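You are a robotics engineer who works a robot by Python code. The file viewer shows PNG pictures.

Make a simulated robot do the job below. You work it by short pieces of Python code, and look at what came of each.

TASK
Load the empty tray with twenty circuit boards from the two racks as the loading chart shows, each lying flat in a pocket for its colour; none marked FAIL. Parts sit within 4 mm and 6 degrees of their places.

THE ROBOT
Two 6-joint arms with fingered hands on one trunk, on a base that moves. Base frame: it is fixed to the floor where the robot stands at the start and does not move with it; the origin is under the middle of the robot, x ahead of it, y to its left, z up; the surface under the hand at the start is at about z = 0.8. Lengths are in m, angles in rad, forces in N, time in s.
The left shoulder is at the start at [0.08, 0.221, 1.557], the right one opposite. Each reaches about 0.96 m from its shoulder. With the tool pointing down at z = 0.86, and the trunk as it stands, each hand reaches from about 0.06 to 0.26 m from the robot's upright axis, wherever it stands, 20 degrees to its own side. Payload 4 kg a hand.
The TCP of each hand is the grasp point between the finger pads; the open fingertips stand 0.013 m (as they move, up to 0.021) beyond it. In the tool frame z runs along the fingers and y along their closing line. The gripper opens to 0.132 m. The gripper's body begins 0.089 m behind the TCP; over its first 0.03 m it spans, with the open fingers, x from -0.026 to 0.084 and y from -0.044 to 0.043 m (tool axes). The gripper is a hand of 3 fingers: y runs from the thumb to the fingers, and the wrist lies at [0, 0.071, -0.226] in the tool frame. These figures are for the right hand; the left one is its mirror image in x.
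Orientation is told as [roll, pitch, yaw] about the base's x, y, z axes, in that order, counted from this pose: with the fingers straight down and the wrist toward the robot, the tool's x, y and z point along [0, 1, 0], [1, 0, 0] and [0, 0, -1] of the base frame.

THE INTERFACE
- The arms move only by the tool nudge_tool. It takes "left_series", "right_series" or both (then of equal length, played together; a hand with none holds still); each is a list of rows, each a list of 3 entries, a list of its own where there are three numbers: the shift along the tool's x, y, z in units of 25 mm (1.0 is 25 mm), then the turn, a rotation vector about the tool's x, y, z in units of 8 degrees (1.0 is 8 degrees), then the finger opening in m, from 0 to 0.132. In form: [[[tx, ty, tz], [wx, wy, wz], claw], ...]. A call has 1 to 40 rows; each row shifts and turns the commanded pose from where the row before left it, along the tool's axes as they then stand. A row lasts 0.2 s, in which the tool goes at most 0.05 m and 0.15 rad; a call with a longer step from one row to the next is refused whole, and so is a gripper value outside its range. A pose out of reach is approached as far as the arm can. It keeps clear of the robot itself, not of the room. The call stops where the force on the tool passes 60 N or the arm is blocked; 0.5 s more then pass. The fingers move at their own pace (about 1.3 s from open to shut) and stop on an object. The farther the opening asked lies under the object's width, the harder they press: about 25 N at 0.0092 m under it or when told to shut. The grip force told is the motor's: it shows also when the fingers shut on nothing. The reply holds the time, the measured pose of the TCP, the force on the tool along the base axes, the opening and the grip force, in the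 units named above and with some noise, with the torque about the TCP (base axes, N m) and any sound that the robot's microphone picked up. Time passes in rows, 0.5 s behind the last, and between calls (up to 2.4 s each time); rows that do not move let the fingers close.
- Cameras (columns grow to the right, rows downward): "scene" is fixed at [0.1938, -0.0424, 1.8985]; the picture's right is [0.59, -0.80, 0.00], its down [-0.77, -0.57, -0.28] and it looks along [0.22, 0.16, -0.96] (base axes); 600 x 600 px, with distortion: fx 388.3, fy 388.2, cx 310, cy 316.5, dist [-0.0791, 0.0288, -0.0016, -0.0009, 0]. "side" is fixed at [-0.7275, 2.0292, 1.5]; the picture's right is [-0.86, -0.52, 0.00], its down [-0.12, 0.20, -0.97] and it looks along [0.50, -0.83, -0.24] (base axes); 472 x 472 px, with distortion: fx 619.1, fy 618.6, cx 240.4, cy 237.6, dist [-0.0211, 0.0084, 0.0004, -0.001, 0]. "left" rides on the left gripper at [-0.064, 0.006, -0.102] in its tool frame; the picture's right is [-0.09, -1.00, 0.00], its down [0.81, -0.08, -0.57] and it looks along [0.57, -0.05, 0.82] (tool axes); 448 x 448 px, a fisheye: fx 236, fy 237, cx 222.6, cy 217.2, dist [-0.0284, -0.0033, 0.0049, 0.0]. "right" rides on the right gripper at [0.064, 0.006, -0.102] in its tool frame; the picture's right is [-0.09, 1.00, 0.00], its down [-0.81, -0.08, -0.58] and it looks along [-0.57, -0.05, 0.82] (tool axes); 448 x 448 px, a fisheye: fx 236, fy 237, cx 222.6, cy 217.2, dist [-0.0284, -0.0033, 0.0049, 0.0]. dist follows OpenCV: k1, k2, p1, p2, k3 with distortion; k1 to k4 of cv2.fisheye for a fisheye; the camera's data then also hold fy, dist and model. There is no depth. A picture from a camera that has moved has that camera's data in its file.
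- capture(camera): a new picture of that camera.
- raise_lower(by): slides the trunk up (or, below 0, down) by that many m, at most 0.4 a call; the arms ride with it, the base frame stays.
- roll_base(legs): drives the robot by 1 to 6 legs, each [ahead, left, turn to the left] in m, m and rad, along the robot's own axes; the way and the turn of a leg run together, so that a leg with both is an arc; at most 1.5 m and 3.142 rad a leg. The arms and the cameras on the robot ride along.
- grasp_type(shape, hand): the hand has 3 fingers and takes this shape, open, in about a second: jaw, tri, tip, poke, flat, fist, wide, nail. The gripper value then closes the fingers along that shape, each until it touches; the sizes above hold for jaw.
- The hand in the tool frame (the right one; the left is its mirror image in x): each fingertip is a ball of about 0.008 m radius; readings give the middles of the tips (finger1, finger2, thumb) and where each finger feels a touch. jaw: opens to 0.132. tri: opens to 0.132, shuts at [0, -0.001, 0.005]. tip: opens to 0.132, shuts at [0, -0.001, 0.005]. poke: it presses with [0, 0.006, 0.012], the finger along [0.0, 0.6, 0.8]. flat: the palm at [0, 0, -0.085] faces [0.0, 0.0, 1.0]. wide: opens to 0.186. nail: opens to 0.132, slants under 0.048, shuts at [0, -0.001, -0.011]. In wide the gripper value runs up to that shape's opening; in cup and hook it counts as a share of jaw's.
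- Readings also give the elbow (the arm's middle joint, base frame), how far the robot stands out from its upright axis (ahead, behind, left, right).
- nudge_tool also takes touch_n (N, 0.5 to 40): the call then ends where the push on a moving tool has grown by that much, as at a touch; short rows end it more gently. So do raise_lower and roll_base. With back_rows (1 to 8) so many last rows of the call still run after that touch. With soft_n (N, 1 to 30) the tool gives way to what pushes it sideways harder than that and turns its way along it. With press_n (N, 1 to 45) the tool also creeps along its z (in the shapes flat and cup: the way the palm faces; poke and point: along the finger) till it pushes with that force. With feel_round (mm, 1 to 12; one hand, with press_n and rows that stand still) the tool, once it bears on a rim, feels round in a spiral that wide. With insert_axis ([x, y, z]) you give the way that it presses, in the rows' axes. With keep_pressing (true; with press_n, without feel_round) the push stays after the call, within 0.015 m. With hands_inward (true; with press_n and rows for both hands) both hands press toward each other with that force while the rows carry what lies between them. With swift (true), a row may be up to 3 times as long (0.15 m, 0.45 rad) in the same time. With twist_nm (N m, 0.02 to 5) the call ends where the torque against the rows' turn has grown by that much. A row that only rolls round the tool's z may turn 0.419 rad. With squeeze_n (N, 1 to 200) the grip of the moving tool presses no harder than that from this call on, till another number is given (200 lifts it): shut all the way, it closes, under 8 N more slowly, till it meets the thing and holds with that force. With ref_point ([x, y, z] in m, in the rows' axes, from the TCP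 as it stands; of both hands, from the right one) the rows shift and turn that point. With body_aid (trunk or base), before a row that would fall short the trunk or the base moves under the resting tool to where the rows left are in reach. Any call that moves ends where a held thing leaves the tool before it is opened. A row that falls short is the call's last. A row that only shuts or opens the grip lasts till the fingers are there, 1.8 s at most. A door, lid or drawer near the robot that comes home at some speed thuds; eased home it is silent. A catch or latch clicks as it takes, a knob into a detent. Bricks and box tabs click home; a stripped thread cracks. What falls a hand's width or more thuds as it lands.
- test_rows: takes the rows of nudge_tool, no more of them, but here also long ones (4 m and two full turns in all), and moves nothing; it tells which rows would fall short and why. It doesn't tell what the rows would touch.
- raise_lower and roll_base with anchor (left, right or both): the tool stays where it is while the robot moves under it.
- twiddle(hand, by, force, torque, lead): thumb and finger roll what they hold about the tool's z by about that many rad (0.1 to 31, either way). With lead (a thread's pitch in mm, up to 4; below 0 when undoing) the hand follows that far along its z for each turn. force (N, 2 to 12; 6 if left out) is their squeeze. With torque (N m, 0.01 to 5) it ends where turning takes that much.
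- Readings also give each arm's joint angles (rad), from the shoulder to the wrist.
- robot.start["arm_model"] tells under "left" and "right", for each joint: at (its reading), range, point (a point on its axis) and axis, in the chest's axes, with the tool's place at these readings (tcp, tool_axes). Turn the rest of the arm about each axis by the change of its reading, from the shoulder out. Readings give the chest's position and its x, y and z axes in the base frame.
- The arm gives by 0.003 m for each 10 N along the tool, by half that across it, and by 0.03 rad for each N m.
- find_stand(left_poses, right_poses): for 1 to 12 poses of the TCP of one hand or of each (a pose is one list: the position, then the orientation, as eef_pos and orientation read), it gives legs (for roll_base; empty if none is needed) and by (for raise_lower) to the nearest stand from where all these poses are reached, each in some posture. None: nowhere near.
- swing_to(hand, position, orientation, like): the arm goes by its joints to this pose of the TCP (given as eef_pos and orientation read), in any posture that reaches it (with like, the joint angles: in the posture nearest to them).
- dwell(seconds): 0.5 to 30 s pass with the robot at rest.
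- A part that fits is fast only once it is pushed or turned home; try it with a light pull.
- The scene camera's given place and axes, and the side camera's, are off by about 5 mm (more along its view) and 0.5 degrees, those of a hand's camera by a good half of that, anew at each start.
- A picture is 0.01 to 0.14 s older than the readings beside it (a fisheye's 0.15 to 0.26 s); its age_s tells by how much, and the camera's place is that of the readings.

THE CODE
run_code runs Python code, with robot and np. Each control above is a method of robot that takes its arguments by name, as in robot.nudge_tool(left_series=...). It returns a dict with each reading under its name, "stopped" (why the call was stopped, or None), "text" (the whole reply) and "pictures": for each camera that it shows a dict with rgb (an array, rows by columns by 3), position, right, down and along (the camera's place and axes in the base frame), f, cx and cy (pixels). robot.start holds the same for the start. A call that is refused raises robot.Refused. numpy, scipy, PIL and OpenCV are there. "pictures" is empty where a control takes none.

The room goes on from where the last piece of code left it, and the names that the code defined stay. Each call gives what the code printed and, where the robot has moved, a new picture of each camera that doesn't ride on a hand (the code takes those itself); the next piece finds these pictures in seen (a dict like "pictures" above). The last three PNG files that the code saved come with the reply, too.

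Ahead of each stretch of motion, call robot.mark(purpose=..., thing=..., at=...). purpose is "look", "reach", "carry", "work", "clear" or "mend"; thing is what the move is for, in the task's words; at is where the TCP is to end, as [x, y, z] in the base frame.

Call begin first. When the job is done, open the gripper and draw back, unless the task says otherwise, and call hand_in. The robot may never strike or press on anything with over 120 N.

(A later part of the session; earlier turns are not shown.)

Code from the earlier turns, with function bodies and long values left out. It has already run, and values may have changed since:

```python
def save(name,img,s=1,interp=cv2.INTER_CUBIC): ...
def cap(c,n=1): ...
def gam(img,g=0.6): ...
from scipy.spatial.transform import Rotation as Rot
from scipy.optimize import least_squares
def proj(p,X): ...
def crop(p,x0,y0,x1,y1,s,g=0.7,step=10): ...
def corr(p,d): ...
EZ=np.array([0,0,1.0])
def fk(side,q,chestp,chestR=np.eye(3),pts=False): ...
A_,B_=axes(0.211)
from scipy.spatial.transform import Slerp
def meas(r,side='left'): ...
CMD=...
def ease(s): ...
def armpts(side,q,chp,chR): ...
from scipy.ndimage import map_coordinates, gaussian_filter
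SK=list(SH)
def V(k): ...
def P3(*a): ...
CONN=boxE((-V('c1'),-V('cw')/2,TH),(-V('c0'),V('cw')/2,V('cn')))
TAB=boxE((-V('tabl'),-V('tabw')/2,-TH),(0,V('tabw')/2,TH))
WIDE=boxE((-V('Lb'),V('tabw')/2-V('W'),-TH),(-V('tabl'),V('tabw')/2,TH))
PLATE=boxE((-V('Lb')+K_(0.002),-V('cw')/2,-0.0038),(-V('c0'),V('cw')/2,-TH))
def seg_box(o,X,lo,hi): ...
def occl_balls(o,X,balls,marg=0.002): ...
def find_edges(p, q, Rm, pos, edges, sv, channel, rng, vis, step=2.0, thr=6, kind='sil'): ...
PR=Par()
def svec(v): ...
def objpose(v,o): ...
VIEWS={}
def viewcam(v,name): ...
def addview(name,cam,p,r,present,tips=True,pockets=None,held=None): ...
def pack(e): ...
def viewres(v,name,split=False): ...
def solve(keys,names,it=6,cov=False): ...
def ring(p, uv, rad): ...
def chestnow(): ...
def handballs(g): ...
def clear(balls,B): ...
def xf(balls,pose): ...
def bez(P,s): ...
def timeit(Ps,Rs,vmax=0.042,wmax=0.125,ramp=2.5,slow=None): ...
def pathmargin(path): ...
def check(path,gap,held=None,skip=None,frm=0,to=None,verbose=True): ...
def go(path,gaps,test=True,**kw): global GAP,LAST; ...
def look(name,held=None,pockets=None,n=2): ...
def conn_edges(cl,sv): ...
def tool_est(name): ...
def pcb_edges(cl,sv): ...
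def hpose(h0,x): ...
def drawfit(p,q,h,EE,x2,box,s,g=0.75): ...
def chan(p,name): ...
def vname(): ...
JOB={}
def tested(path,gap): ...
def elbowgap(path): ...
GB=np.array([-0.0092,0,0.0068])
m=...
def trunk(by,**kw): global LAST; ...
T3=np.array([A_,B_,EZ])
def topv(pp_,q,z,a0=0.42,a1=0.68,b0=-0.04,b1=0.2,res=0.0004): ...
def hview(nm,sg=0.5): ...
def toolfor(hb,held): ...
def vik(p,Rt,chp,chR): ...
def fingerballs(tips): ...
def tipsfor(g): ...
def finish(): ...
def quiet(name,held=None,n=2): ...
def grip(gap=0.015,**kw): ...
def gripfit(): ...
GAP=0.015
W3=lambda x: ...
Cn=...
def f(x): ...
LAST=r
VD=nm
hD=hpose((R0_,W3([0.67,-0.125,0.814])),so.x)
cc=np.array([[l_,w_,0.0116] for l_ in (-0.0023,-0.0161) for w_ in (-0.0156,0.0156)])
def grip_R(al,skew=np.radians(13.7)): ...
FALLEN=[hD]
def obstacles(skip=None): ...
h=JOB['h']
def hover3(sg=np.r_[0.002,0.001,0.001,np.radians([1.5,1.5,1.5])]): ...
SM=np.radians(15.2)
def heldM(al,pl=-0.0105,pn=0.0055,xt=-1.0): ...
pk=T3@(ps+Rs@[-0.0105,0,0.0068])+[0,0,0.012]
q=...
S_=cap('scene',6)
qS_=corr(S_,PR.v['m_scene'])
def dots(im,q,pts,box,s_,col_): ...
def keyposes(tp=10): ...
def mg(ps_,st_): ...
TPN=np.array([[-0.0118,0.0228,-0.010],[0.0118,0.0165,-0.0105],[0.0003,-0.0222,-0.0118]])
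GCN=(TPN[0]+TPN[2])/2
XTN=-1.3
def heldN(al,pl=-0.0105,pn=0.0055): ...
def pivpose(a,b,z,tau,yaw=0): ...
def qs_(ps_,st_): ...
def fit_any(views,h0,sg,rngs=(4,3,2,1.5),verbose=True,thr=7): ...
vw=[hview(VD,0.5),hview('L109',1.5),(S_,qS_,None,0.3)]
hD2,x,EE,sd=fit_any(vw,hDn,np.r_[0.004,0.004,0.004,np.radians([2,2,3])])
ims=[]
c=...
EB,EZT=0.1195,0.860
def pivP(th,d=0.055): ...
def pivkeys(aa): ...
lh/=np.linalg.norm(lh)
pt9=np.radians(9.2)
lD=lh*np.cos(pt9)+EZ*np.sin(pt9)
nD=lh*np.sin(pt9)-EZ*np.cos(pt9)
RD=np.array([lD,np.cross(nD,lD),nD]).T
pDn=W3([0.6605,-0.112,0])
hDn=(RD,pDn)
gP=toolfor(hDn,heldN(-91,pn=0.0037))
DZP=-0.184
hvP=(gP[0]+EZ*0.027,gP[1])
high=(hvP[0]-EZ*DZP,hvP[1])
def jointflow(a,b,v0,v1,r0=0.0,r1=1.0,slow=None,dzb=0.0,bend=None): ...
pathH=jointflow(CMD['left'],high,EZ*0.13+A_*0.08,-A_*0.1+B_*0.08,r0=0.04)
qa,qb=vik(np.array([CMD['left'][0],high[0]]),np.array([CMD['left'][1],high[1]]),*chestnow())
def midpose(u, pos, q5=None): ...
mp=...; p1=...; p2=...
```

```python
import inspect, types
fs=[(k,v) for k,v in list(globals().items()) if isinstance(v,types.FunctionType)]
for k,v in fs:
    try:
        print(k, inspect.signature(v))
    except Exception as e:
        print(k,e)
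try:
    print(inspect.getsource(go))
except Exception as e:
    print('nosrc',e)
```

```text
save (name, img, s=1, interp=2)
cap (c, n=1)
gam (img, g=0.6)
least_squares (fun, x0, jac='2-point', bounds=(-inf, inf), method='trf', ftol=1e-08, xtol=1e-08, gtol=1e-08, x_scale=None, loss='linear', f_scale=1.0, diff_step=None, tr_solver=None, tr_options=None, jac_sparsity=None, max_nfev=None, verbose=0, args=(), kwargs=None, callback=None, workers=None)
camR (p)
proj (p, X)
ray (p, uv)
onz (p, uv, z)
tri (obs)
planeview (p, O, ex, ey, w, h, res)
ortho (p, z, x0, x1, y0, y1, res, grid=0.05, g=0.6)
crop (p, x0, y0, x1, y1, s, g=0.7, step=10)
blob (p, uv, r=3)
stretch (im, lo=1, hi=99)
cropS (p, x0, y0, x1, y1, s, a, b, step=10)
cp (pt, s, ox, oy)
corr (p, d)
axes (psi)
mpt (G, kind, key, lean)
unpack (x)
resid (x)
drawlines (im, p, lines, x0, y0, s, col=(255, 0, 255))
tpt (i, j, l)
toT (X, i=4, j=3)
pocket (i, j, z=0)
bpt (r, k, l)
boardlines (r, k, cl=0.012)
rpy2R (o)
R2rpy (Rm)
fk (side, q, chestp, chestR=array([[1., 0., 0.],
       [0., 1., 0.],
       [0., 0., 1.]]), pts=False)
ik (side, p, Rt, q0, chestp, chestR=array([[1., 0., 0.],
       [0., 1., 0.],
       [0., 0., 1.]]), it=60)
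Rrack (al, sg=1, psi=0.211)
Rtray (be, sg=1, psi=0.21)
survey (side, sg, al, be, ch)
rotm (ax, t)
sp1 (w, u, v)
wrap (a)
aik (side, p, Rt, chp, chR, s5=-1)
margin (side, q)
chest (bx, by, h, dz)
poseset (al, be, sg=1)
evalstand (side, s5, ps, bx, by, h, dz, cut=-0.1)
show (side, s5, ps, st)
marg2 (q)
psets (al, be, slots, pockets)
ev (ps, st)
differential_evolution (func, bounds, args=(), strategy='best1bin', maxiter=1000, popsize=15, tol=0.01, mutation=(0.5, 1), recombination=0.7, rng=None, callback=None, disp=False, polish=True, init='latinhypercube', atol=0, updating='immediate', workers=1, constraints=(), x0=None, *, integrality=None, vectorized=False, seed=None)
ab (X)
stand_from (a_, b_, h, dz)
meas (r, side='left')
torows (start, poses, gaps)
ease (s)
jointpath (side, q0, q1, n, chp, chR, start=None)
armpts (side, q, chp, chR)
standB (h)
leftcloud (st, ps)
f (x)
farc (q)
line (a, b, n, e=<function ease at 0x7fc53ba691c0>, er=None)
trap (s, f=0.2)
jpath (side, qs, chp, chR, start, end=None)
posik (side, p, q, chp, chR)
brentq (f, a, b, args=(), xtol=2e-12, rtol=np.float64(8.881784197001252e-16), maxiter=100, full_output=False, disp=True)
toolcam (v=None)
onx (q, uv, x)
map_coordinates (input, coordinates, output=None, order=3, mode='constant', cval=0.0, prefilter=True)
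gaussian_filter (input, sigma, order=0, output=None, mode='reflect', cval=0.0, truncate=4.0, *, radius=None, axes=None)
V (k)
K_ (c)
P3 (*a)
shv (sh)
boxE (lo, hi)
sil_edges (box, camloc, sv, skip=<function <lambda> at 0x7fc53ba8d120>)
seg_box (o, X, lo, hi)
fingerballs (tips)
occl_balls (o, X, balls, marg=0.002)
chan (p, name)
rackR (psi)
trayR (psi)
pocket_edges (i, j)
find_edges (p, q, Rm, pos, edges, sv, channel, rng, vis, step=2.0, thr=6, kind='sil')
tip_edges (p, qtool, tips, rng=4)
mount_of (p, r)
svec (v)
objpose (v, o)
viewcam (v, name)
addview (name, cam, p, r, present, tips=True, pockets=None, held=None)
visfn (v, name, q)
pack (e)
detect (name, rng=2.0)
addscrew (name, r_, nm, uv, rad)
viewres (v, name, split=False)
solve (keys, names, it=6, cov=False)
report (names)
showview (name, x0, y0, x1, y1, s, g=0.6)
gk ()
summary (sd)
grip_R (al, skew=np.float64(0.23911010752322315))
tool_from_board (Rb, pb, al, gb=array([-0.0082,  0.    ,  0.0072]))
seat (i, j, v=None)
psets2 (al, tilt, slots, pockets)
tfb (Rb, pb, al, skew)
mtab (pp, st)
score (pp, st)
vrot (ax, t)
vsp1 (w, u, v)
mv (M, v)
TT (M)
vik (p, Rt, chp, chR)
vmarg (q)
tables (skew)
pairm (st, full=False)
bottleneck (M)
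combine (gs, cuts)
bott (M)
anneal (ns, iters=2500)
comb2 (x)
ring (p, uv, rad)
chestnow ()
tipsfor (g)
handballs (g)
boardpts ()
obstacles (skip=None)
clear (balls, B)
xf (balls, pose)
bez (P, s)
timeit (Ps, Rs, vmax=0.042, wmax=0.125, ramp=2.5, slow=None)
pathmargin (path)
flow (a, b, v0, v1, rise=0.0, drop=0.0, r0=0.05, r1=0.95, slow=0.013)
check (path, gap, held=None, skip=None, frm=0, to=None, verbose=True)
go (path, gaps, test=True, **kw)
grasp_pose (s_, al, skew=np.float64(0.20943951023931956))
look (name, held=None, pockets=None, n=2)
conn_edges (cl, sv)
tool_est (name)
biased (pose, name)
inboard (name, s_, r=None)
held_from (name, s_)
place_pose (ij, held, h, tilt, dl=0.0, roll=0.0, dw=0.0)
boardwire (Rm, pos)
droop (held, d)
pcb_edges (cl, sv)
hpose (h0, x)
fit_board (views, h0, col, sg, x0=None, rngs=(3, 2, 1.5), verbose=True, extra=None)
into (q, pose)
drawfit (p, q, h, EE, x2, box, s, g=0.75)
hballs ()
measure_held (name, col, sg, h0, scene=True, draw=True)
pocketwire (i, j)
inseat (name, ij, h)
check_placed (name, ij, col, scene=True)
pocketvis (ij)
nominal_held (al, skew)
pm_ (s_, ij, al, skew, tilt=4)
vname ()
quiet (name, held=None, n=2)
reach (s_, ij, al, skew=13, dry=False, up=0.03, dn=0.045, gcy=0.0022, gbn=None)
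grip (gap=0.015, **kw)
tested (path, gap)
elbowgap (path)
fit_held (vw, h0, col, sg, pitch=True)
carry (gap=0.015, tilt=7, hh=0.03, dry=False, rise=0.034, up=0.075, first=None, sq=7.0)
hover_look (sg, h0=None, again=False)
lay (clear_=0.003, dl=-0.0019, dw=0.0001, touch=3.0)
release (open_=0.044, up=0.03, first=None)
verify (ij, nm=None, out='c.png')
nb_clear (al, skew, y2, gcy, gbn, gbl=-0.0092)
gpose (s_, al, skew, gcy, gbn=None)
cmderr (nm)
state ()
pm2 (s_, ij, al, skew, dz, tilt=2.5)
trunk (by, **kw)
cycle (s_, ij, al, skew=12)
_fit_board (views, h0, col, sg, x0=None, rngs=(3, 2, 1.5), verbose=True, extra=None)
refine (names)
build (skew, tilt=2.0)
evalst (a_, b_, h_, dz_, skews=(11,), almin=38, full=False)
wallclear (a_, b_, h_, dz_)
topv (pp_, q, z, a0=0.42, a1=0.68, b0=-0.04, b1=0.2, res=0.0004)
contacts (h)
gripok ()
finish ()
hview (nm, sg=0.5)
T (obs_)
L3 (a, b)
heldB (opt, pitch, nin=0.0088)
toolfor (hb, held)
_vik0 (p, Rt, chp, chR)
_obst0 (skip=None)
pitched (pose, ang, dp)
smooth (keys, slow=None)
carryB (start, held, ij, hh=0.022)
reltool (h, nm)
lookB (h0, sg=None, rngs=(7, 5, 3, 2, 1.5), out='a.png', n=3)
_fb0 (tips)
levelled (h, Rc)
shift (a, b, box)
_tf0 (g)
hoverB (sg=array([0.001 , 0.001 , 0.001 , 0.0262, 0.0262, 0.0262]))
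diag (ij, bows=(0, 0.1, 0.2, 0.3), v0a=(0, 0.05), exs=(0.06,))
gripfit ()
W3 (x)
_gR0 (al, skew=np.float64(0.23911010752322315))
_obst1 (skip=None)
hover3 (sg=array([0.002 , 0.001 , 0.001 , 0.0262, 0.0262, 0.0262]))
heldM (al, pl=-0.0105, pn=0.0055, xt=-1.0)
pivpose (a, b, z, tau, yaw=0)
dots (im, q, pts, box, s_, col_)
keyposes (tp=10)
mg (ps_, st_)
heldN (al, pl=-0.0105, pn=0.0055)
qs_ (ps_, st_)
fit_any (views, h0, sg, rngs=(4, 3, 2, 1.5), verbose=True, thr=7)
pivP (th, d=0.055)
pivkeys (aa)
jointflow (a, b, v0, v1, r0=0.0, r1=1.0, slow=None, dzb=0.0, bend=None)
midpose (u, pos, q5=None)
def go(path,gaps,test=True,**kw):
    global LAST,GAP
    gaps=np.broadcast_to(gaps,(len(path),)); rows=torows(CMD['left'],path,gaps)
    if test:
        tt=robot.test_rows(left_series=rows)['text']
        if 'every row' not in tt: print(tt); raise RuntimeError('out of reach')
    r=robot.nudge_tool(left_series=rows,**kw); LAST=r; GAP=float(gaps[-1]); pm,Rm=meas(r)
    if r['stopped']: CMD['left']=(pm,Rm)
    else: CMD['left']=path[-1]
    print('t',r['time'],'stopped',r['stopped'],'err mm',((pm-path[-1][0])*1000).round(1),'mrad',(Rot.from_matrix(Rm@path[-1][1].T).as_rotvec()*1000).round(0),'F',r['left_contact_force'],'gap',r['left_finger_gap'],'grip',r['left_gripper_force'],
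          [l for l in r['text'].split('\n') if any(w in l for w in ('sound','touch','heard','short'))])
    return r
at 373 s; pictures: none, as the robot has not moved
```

```python
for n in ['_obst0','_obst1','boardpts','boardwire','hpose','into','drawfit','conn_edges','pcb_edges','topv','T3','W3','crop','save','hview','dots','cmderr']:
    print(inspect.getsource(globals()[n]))
np.set_printoptions(precision=4,suppress=True)
print('hDn',hDn); print('gP',gP); print('hvP',hvP); print(DZP); print('mp',mp); print(CMD['left'],GAP,list(JOB))
```

```text
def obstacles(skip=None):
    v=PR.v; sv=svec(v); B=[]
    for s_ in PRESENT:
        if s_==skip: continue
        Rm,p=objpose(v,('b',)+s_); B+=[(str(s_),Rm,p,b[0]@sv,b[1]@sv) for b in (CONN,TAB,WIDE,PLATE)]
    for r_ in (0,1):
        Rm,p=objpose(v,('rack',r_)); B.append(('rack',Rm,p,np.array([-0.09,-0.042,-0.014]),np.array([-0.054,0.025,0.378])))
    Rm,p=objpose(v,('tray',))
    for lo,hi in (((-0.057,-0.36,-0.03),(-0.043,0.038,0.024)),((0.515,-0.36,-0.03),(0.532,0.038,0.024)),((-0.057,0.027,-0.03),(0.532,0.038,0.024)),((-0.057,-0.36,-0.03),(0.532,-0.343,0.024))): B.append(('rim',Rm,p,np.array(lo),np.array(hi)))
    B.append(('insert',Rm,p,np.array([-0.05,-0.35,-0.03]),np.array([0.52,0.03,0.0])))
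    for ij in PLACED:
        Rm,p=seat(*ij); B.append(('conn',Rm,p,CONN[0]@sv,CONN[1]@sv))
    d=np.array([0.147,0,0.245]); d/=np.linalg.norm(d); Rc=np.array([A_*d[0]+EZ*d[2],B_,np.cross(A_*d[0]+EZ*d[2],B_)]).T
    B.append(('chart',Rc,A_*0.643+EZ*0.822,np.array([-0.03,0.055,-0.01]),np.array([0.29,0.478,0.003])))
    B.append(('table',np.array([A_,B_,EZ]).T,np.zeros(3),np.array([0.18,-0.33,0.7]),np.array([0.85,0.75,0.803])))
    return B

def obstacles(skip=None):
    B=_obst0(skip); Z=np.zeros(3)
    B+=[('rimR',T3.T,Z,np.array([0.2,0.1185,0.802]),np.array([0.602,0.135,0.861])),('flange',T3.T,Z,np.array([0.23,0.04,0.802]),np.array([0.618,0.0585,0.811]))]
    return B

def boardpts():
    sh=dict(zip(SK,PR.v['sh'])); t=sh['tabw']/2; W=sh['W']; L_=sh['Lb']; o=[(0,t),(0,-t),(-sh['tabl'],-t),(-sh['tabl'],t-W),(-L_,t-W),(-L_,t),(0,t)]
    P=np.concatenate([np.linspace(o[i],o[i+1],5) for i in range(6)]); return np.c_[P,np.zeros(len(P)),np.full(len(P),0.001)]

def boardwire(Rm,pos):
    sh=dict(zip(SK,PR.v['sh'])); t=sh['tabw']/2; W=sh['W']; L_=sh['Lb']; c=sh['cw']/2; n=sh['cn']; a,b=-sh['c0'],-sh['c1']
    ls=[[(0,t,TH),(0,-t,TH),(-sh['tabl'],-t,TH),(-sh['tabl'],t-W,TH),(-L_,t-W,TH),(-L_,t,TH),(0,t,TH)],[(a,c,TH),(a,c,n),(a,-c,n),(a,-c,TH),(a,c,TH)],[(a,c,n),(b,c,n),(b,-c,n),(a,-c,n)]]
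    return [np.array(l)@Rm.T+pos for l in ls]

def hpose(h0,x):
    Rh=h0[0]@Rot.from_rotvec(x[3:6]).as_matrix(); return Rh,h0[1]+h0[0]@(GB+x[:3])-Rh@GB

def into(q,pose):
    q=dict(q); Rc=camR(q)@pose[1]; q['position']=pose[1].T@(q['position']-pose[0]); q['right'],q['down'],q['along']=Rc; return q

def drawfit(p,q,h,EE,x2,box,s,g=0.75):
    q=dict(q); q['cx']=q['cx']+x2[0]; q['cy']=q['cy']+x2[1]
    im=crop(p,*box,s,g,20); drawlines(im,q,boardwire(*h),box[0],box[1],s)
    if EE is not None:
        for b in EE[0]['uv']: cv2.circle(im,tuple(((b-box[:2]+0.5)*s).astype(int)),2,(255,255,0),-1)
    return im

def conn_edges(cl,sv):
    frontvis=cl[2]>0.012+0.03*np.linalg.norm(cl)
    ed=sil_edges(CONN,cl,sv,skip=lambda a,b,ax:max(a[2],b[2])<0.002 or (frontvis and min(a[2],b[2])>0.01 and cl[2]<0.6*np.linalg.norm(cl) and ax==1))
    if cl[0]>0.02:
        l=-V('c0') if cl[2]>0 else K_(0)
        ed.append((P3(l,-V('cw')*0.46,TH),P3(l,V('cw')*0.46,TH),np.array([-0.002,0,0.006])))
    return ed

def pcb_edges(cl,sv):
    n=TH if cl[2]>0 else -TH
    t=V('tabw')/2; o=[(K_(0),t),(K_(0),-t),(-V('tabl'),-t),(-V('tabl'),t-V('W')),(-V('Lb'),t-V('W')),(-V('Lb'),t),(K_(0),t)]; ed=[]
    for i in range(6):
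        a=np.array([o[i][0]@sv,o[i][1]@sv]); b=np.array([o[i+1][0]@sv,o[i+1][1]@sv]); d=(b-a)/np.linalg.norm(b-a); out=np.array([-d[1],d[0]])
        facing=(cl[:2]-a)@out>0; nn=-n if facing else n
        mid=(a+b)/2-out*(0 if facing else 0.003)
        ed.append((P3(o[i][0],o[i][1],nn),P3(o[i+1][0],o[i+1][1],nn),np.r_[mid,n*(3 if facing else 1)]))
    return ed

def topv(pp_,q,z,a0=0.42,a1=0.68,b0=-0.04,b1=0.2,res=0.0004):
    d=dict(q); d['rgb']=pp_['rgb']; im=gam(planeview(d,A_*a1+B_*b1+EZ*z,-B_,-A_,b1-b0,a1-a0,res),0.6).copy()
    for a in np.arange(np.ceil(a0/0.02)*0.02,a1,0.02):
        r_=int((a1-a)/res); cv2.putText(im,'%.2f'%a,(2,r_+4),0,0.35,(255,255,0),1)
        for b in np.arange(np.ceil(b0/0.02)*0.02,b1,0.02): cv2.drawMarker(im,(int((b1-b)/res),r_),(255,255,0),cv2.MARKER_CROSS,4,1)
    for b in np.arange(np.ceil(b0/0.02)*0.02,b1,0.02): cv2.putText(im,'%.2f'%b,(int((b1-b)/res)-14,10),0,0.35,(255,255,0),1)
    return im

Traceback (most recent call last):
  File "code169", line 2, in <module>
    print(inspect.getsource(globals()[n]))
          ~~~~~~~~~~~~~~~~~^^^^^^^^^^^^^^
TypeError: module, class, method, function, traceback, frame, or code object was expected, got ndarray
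at 373 s; pictures: none, as the robot has not moved
```

```python
np.set_printoptions(precision=4,suppress=True)
print('T3',T3)
print('hDn',hDn); print('gP',gP, T3@gP[0], T3@gP[1]); print('hvP',hvP); print(DZP); print('mp',mp); print(CMD['left'],GAP,list(JOB))
print('SM',np.degrees(SM),'XTN',XTN,'GCN',GCN,'GB',GB,'EB',EB,'EZT',EZT, 'TPN',TPN)
print(dict(zip(SK,(PR.v['sh']*1000).round(1))))
sv=svec(PR.v)
for nm,b in zip('CONN TAB WIDE PLATE'.split(),(CONN,TAB,WIDE,PLATE)): print(nm,(b[0]@sv*1000).round(1),(b[1]@sv*1000).round(1))
print(LAST['text'])
```

```text
T3 [[ 0.9778  0.2094  0.    ]
 [-0.2094  0.9778  0.    ]
 [ 0.      0.      1.    ]]
hDn (array([[ 0.9452, -0.2885,  0.1531],
       [-0.2848, -0.9575, -0.0461],
       [ 0.1599,  0.    , -0.9871]]), array([0.6693, 0.0288, 0.816 ]))
gP (array([0.6675, 0.031 , 0.8009]), array([[ 0.985 , -0.0351,  0.1688],
       [-0.0229, -0.997 , -0.0737],
       [ 0.1709,  0.0687, -0.9829]])) [ 0.6592 -0.1095  0.8009] [[ 0.9584 -0.2432  0.1496]
 [-0.2287 -0.9675 -0.1074]
 [ 0.1709  0.0687 -0.9829]]
hvP (array([0.6675, 0.031 , 0.8279]), array([[ 0.985 , -0.0351,  0.1688],
       [-0.0229, -0.997 , -0.0737],
       [ 0.1709,  0.0687, -0.9829]]))
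-0.184
mp (array([0.4938, 0.1774, 1.13  ]), array([[-0.2544,  0.2872,  0.9235],
       [ 0.9344,  0.3193,  0.1581],
       [-0.2495,  0.9031, -0.3496]]))
(array([0.2044, 0.3106, 0.8842]), array([[ 0.4167, -0.9034,  0.1015],
       [-0.6907, -0.3872, -0.6108],
       [ 0.5911,  0.1844, -0.7853]])) 0.044 ['s', 'ij', 'al', 'skew', 'col', 'gcy', 'gbn', 'v', 'h', 'sd', 'vw']
SM 15.2 XTN -1.3 GCN [-0.0057  0.0003 -0.0109] GB [-0.0092  0.      0.0068] EB 0.1195 EZT 0.86 TPN [[-0.0118  0.0228 -0.01  ]
 [ 0.0118  0.0165 -0.0105]
 [ 0.0003 -0.0222 -0.0118]]
{'tabw': np.float64(35.4), 'W': np.float64(52.1), 'tabl': np.float64(37.5), 'Lb': np.float64(83.0), 'c0': np.float64(2.3), 'c1': np.float64(16.1), 'cw': np.float64(31.2), 'cn': np.float64(11.6), 'pw': np.float64(56.7), 'pl': np.float64(89.2), 'pls': np.float64(51.4), 'ptw': np.float64(39.7), 'pa': np.float64(65.6), 'pb': np.float64(119.8), 'La': np.float64(370.9), 'Ls': np.float64(85.0), 'zs': np.float64(-81.7), 'sa': np.float64(-178.2), 'sb': np.float64(-8.4), 'pitch': np.float64(36.1), 'rf': np.float64(8.0)}
CONN [-16.1 -15.6   0.8] [-2.3 15.6 11.6]
TAB [-37.5 -17.7  -0.8] [ 0.  17.7  0.8]
WIDE [-83.  -34.4  -0.8] [-37.5  17.7   0.8]
PLATE [-81.  -15.6  -3.8] [-2.3 15.6 -0.8]
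time: 372.9
left_eef_pos: [0.204, 0.3103, 0.8858]
left_orientation: [0.642, -0.185, -2.738]
left_contact_force: [-0.4, -0.9, 0.8]
left_ft_torque: [0.0, 0.02, -0.03]
left_finger_gap: 0.0438
left_gripper_force: 0.0
left_shape: tip
left_fingertips: [[-0.0129, 0.0294, 0.0047], [0.0124, 0.0305, 0.0058], [-0.0003, -0.031, 0.0043]]
left_joint angles: [1.187, -0.422, 0.0, 1.937, 0.77, -1.485, 2.594]
left_elbow: [-0.0105, 0.1051, 1.1359]
right_eef_pos: [0.689, -0.0645, 1.7645]
right_orientation: [2.309, -1.264, -2.071]
right_contact_force: [-0.1, -0.7, -0.2]
right_ft_torque: [-0.04, -0.03, 0.05]
right_finger_gap: 0.132
right_gripper_force: 0.0
right_shape: jaw
right_fingertips: [[0.0123, 0.0742, 0.0049], [-0.0115, 0.0736, 0.0053], [-0.0001, -0.075, 0.0041]]
right_joint angles: [-0.223, 1.358, 0.0, 1.709, 0.154, -1.969, 0.241]
right_elbow: [0.3977, -0.144, 1.448]
left joints allow a turn about the tool's z of: [0.873, -0.349]
trunk travel left (down, up): [-0.744, 0.096]
robot x, y, heading: [-0.0489, -0.0083, -0.002]
stands out: [0.764, 0.29, 0.48, 0.306]
chest position: [-0.045, -0.0064, 1.4907]
chest axes: [[1.0, -0.0009, -0.0022], [0.0009, 1.0, -0.0004], [0.0022, 0.0004, 1.0]]
at 373 s; pictures: none, as the robot has not moved
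```

```python
S_=cap('scene',3)
save('a.png',gam(S_['rgb'],0.8),1.6)
q=corr(S_,PR.v['m_scene'])
im=topv(S_,q,0.81,0.50,0.76,-0.24,0.04,0.0004); save('b.png',im)
def nailballs(g):
    y=g/2+0.008; tips=[[-0.0118,y,-0.0105],[0.0116,y,-0.0105],[0,-y-0.001,-0.012]]
    b=list(fingerballs(tips))
    for y in (-0.018,0,0.018):
        for z in (-0.105,-0.125): b.append([0,y,z,0.028])
    b+=[[-0.071,0.006,-0.111,0.017],[-0.05,0.006,-0.118,0.008],[0.034,0.02,-0.14,0.018],[0,0.025,-0.16,0.035],[0,0.05,-0.195,0.04],[0,0.071,-0.226,0.055]]
    return np.array(b)
B=obstacles()
for g in (0.046,0.035):
    print(g,sorted([(round(v*1000,1),k) for k,v in clear(xf(nailballs(g),gP),B).items()])[:6])
print(len(p1),len(p2))
for r_ in (0,1):
    Rm,p=objpose(PR.v,('rack',r_)); print(r_,T3@p,(T3@Rm).round(3).tolist())
```

```text
0.046 [(np.float64(-0.5), 'table'), (np.float64(5.8), 'fallen'), (np.float64(10.8), 'rack'), (np.float64(85.5), 'chart'), (np.float64(91.2), 'flange'), (np.float64(161.4), 'rimR')]
0.035 [(np.float64(-0.1), 'table'), (np.float64(0.6), 'fallen'), (np.float64(11.6), 'rack'), (np.float64(87.7), 'chart'), (np.float64(92.7), 'flange'), (np.float64(163.2), 'rimR')]
31 20
0 [0.592  0.0178 0.8912] [[0.0, -0.002, -1.0], [0.0, 1.0, -0.002], [1.0, 0.0, 0.0]]
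1 [ 0.5923 -0.1526  0.8912] [[0.0, -0.002, -1.0], [0.0, 1.0, -0.002], [1.0, 0.0, 0.0]]
at 373 s; pictures: a.png, b.png
```

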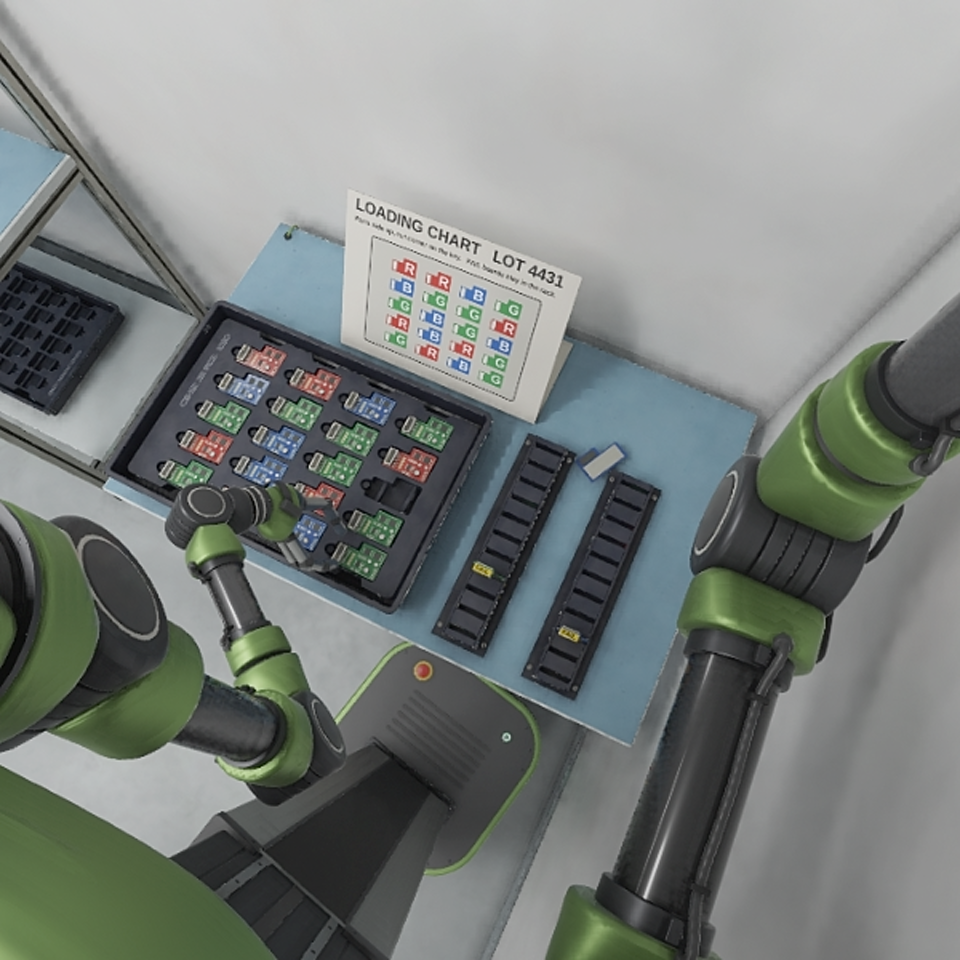

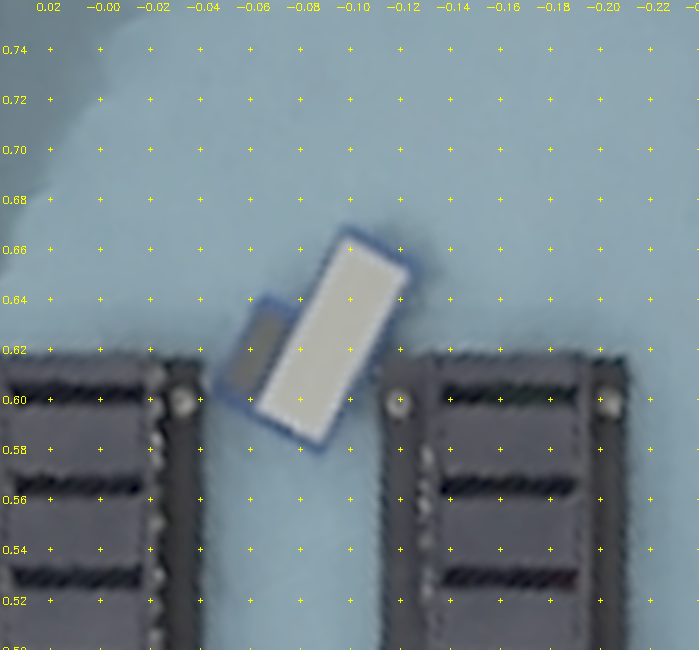

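```python
robot.mark(purpose='mend',thing='fallen blue circuit board',at=gP[0].tolist())
print(check(p1,0.044))
r=go(p1,0.044)
r=robot.grasp_type(shape='nail',hand='left'); LAST=r; GAP=0.132
print(r['stopped'],r['left_shape'],r['left_finger_gap'])
```

```text
rows 31 margin 0.15 hand [('rim', 20.6), ('conn', 28.2), ('insert', 32.7)] board [] arm [('rim', 163.2)] right arm 0.237
(np.float64(0.150547569572542), np.float64(0.020560505819200388), 9, np.float64(0.16321365827940879))
t 379.5 stopped None err mm [-0.3  1.8  0.7] mrad [-5.  3.  3.] F [0.3, 0.2, -0.1] gap 0.044 grip 0.0 []
None nail 0.1314
at 380 s; pictures: scene, side
```

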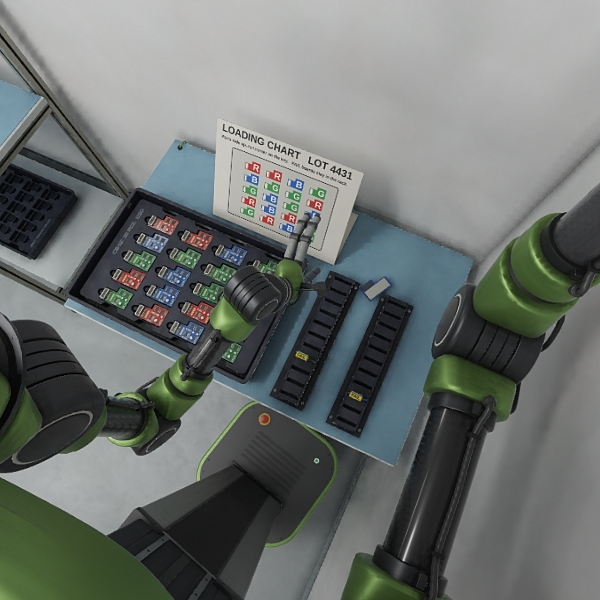

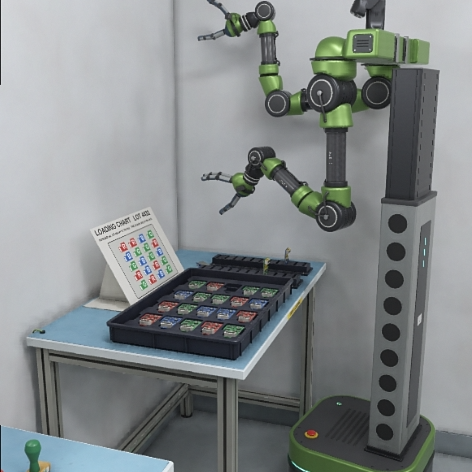

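```python
print(LAST['left_joint angles'],LAST['left_elbow'],LAST['trunk travel left (down, up)'])
print(T3@p2[-1][0], T3@hvP[0])
check(p2,0.046); print(tested(p2,0.046),elbowgap(p2))
m,q=pathmargin(p2); print(q[-1].round(2),m.round(2))
B=obstacles(); cp_,cR=chestnow()
for dz in (0,-0.1,-0.184):
    pose=(p2[-1][0]+EZ*dz,p2[-1][1]); X,rad=armpts('left',q[-1],cp_+EZ*dz,cR); Y,r2=armpts('right',LAST['right_joint angles'],cp_+EZ*dz,cR)
    f=lambda o:[(k,round(float(d)*1000,1)) for k,d in sorted(o.items(),key=lambda x:x[1])[:3]]
    print(dz,f(clear(xf(handballs(0.046),pose),B)),f(clear(np.c_[X,rad][:24],B)),f(clear(np.c_[Y,r2],B)))
```

```text
[-0.175, -0.182, 0.0, 2.344, -0.005, -1.602, 0.506] [0.0028, 0.2186, 1.1173] [-0.744, 0.096]
[ 0.6592 -0.1095  1.0119] [ 0.6592 -0.1095  0.8279]
rows 20 margin 0.13 hand [('chart', 126.7), ('rack', 180.0), ('fallen', 194.1)] board [] arm [('rim', 198.7)] right arm 0.152
(True, 'every row is in reach') 0.20559935947474678
[-0.38  0.81  0.    0.8  -0.65 -1.68 -1.21] [0.25 0.28 0.32 0.28 0.24 0.21 0.19 0.16 0.15 0.14 0.13 0.13 0.13 0.14 0.16 0.19 0.22 0.26 0.31 0.32]
0 [('chart', 126.7), ('rack', 180.0), ('fallen', 194.1)] [('chart', 168.2), ('rack', 246.4), ('fallen', 261.2)] [('(1, 8)', 492.9), ('(0, 7)', 531.4), ('rack', 542.6)]
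-0.1 [('rack', 83.1), ('fallen', 95.0), ('chart', 96.8)] [('chart', 134.7), ('rack', 148.2), ('fallen', 161.6)] [('(1, 8)', 393.9), ('(0, 7)', 440.1), ('rack', 442.8)]
-0.184 [('fallen', 16.9), ('rack', 18.7), ('table', 25.5)] [('rack', 68.3), ('fallen', 78.3), ('table', 92.9)] [('(1, 8)', 311.2), ('rack', 358.9), ('(0, 7)', 366.2)]
at 380 s; pictures: scene, side
```

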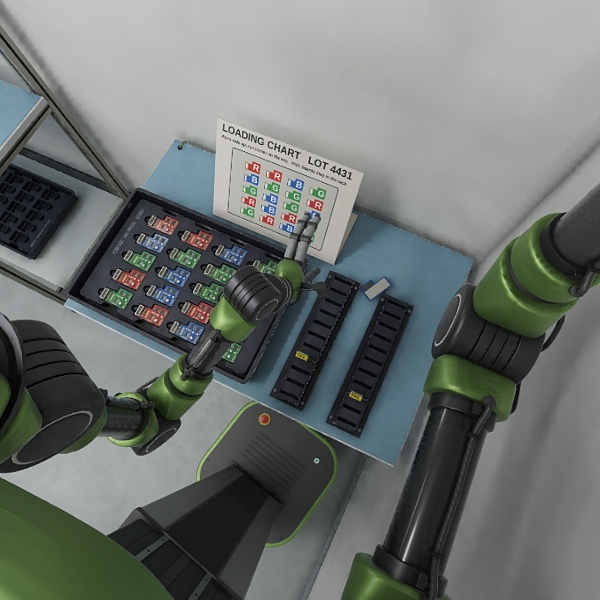

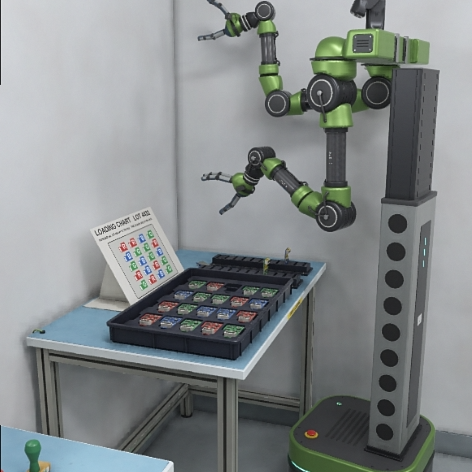

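```python
r=go(p2,0.046)
p=cap('left',2); save('a.png',gam(p['rgb'],0.8),2)
print(LAST['left_fingertips'],LAST['left_joint angles'],LAST['trunk travel left (down, up)'])
```

```text
t 385.3 stopped None err mm [0.1 0.2 1.3] mrad [1. 0. 0.] F [0.3, -0.9, -0.8] gap 0.0458 grip 0.0 []
[[-0.012, 0.0306, -0.0117], [0.0115, 0.0306, -0.0096], [0.0, -0.0315, -0.0121]] [-0.38, 0.787, 0.0, 0.862, -0.651, -1.707, -1.227] [-0.744, 0.096]
at 385 s; pictures: scene, side, a.png
```

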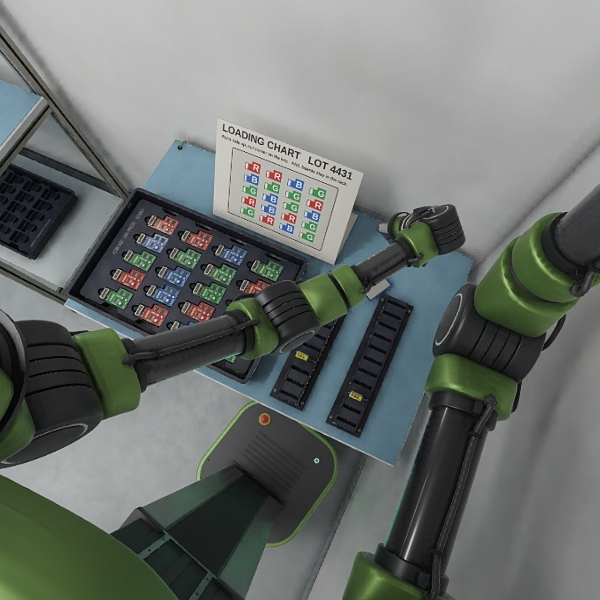

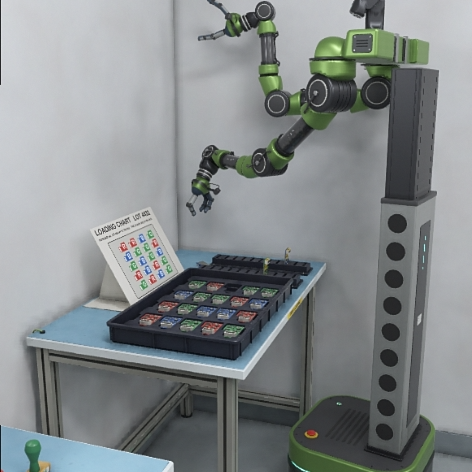

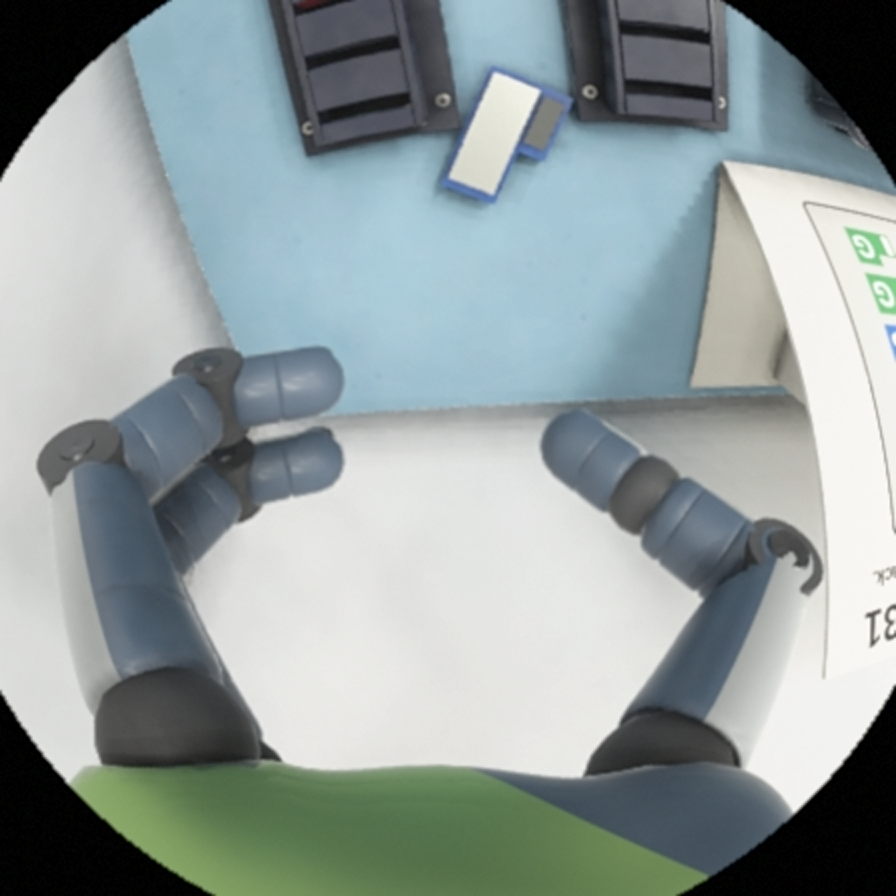

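```python
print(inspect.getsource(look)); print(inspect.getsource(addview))
nm=vname()
try:
    p=quiet(nm)
except AssertionError as e:
    print('fit',e); p=VIEWS[nm]['p']
vw=[hview(nm,0.5)]
h,x,EE,sd=fit_any(vw,hDn,np.r_[0.003,0.003,0.001,np.radians([1,1,3])])
c=proj(vw[0][1],h[1]+h[0]@[-0.04,0,0]).astype(int)
save('a.png',drawfit(p,vw[0][1],h,EE[0],x[6:8],np.r_[c-50,c+50],8))
print(T3@h[1],T3@h[0])
nmHigh=nm
```

```text
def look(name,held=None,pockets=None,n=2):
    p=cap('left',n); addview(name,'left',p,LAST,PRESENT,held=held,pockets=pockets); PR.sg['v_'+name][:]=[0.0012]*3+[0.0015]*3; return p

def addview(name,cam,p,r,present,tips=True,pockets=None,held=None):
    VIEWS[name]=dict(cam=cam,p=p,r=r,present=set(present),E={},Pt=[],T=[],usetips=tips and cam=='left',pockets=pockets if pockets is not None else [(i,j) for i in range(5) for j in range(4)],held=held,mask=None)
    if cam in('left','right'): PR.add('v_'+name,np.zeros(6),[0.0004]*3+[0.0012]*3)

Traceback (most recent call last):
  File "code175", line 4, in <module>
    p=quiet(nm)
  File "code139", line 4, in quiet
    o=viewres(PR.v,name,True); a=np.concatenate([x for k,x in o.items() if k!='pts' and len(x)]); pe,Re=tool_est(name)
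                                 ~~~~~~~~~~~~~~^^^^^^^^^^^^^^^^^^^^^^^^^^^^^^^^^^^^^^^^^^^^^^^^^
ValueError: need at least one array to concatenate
at 385 s; pictures: none, as the robot has not moved
```

```python
for k,v in VIEWS.items():
    if v['Pt']: print(k,[(a[0],a[1]) if len(a)>1 else a for a in v['Pt']][:3]); break
p=VIEWS[nm]['p']
save('a.png',crop(p,130,0,390,130,4,0.8,10))
```

```text
L0 [(('rack', 1), array([[ 0. ,  0. ,  0. ,  0. ,  0. ,  0. ,  0. ,  0. ,  0. ,  0. ,  0. ,  0. ,  0. ,  0. ,  0. ,  0. ,  1. ,  0. ,  0. ,  0. ,  0. ,  0. ],
       [ 0. ,  0. ,  0. ,  0. ,  0. ,  0. ,  0. ,  0. ,  0. ,  0. ,  0. ,  0. ,  0. ,  0. ,  0. ,  0.5,  0. ,  0. ,  1. ,  0. ,  0. ,  0. ],
       [-0. , -0. , -0. , -0. , -0. , -0. , -0. , -0. , -0. , -0. , -0. , -0. , -0. , -0. , -0.5, -0. , -0. , -1. , -0. , -0. , -0. , -0. ]])), (('rack', 0), array([[ 0. ,  0. ,  0. ,  0. ,  0. ,  0. ,  0. ,  0. ,  0. ,  0. ,  0. ,  0. ,  0. ,  0. ,  0. ,  0. ,  1. ,  0. ,  0. ,  0. ,  0. ,  0. ],
       [ 0. ,  0. ,  0. ,  0. ,  0. ,  0. ,  0. ,  0. ,  0. ,  0. ,  0. ,  0. ,  0. ,  0. ,  0. , -0.5,  0. ,  0. ,  1. ,  0. ,  0. ,  0. ],
       [-0. , -0. , -0. , -0. , -0. , -0. , -0. , -0. , -0. , -0. , -0. , -0. , -0. , -0. , -0.5, -0. , -0. , -1. , -0. , -0. , -0. , -0. ]]))]
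at 385 s; pictures: a.png
```

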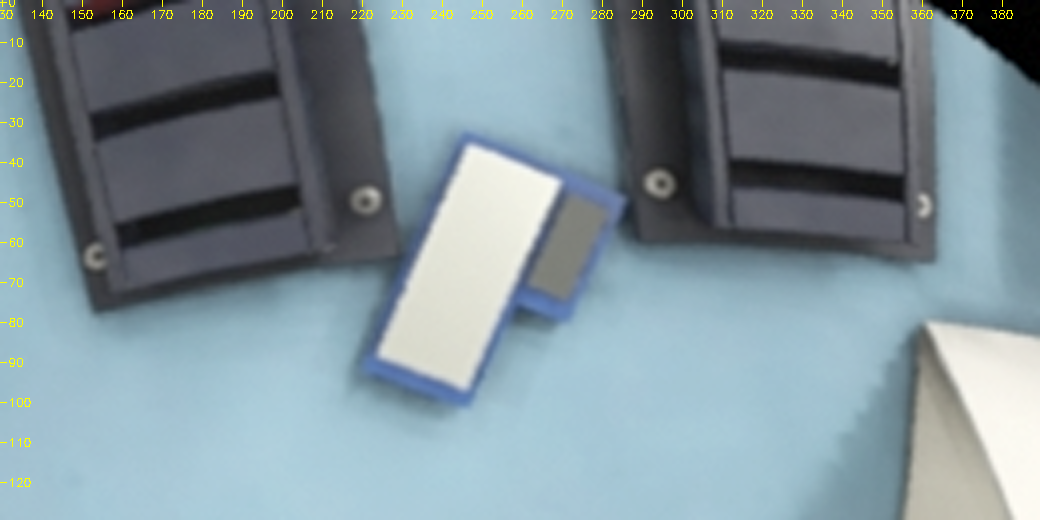

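```python
def screwM(nm_): return P3(V('zs'),V('sb')+V('Ls')/2*(1 if nm_[1]=='l' else -1),-V('sa')-V('La')/2*(1 if nm_[0]=='f' else -1))
def screwuv(name,r_,nm_):
    Rm,pp=objpose(PR.v,('rack',r_)); return proj(viewcam(PR.v,name),Rm@(screwM(nm_)@svec(PR.v))+pp)
p=VIEWS[nm]['p']; VIEWS[nm]['usetips']=False
for r_,k,uv in ((1,'fl',(221,49.5)),(0,'fr',(294.5,45.3))):
    chan(p,'w'); u=ring(p,uv,6); print(r_,k,screwuv(nm,r_,k),u); VIEWS[nm]['Pt'].append((('rack',r_),screwM(k),u))
print(screwuv(nm,1,'fr'),screwuv(nm,0,'fl'))
solve(['v_'+nm],[nm],4); pe,Re=tool_est(nm); print((pe-CMD['left'][0])*1000,Rot.from_matrix(Re@CMD['left'][1].T).as_rotvec()*1000,viewres(PR.v,nm))
vw=[hview(nm,0.01)]
h,x,EE,sd=fit_any(vw,hDn,np.r_[0.003,0.003,0.0007,np.radians([0.5,0.5,3])])
c=proj(vw[0][1],h[1]+h[0]@[-0.04,0,0]).astype(int)
save('a.png',drawfit(p,vw[0][1],h,EE[0],x[6:8],np.r_[c-50,c+50],8))
print(T3@h[1],T3@h[0]); nmHigh=nm; hHigh=h
```

```text
1 fl [220.949  50.408] [221.3906  49.4395]
0 fr [294.1946  46.0197] [294.1447  45.4633]
[153.1411  64.2034] [359.7804  51.4713]
[1.805  0.9399 1.5707] [ 0.6876 -3.4087  1.7457] [-0.5771  0.7215  0.5717 -0.312 ]
  shift mm [ 0.  -0.1 -1. ] +- [0.2 0.3 0.6] rot [ 0.1 -0.4  0.1] +- [0.5 0.5 0.4] n [56] cost 0.29 [ 0. -0.]
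[ 0.6605 -0.1119  0.817 ] [[ 0.8648 -0.4838  0.1348]
 [-0.4783 -0.8752 -0.0727]
 [ 0.1532 -0.0016 -0.9882]]
at 385 s; pictures: a.png
```

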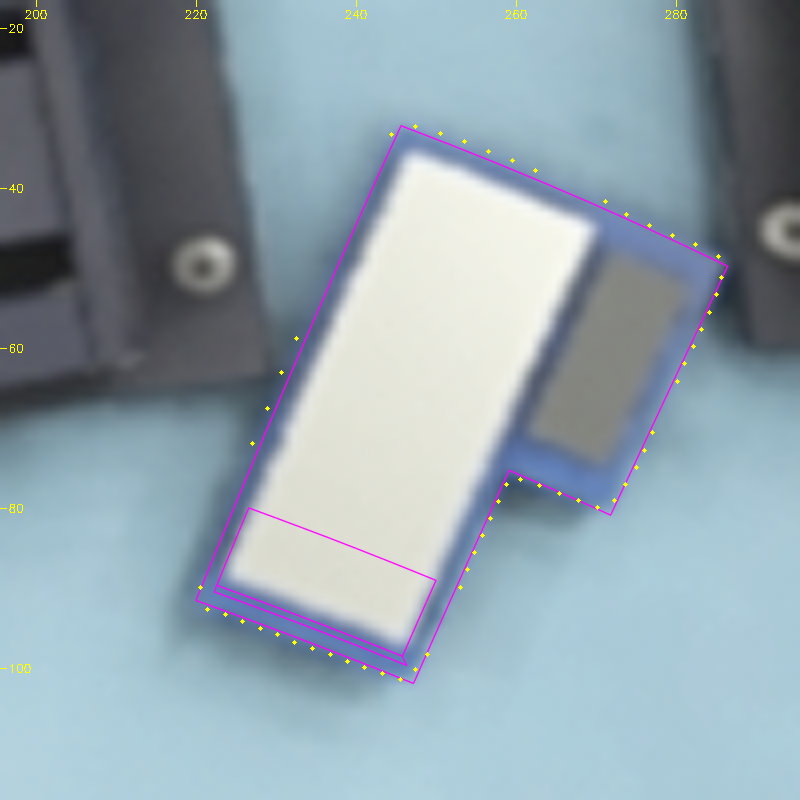

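```python
trunk(DZP)
print(T3@meas(LAST)[0],T3@CMD['left'][0],LAST['left_contact_force'],LAST['trunk travel left (down, up)'],LAST['left_joint angles'])
nm=vname(); p=look(nm,n=3); VIEWS[nm]['usetips']=False
save('a.png',gam(p['rgb'],0.8),2)
print([screwuv(nm,r_,k) for r_ in (0,1) for k in ('fl','fr')])
```

```text
trunk None -0.18400000000000002
[ 0.6595 -0.1086  0.8303] [ 0.6592 -0.1095  0.8279] [-0.2, 0.4, -0.5] [-0.56, 0.28] [-0.379, 0.787, 0.0, 0.864, -0.651, -1.707, -1.227]
[array([469.5936,  99.9116]), array([363.7802,  73.2789]), array([182.3306,  79.3429]), array([ 55.433 , 120.6355])]
at 388 s; pictures: scene, side, a.png
```

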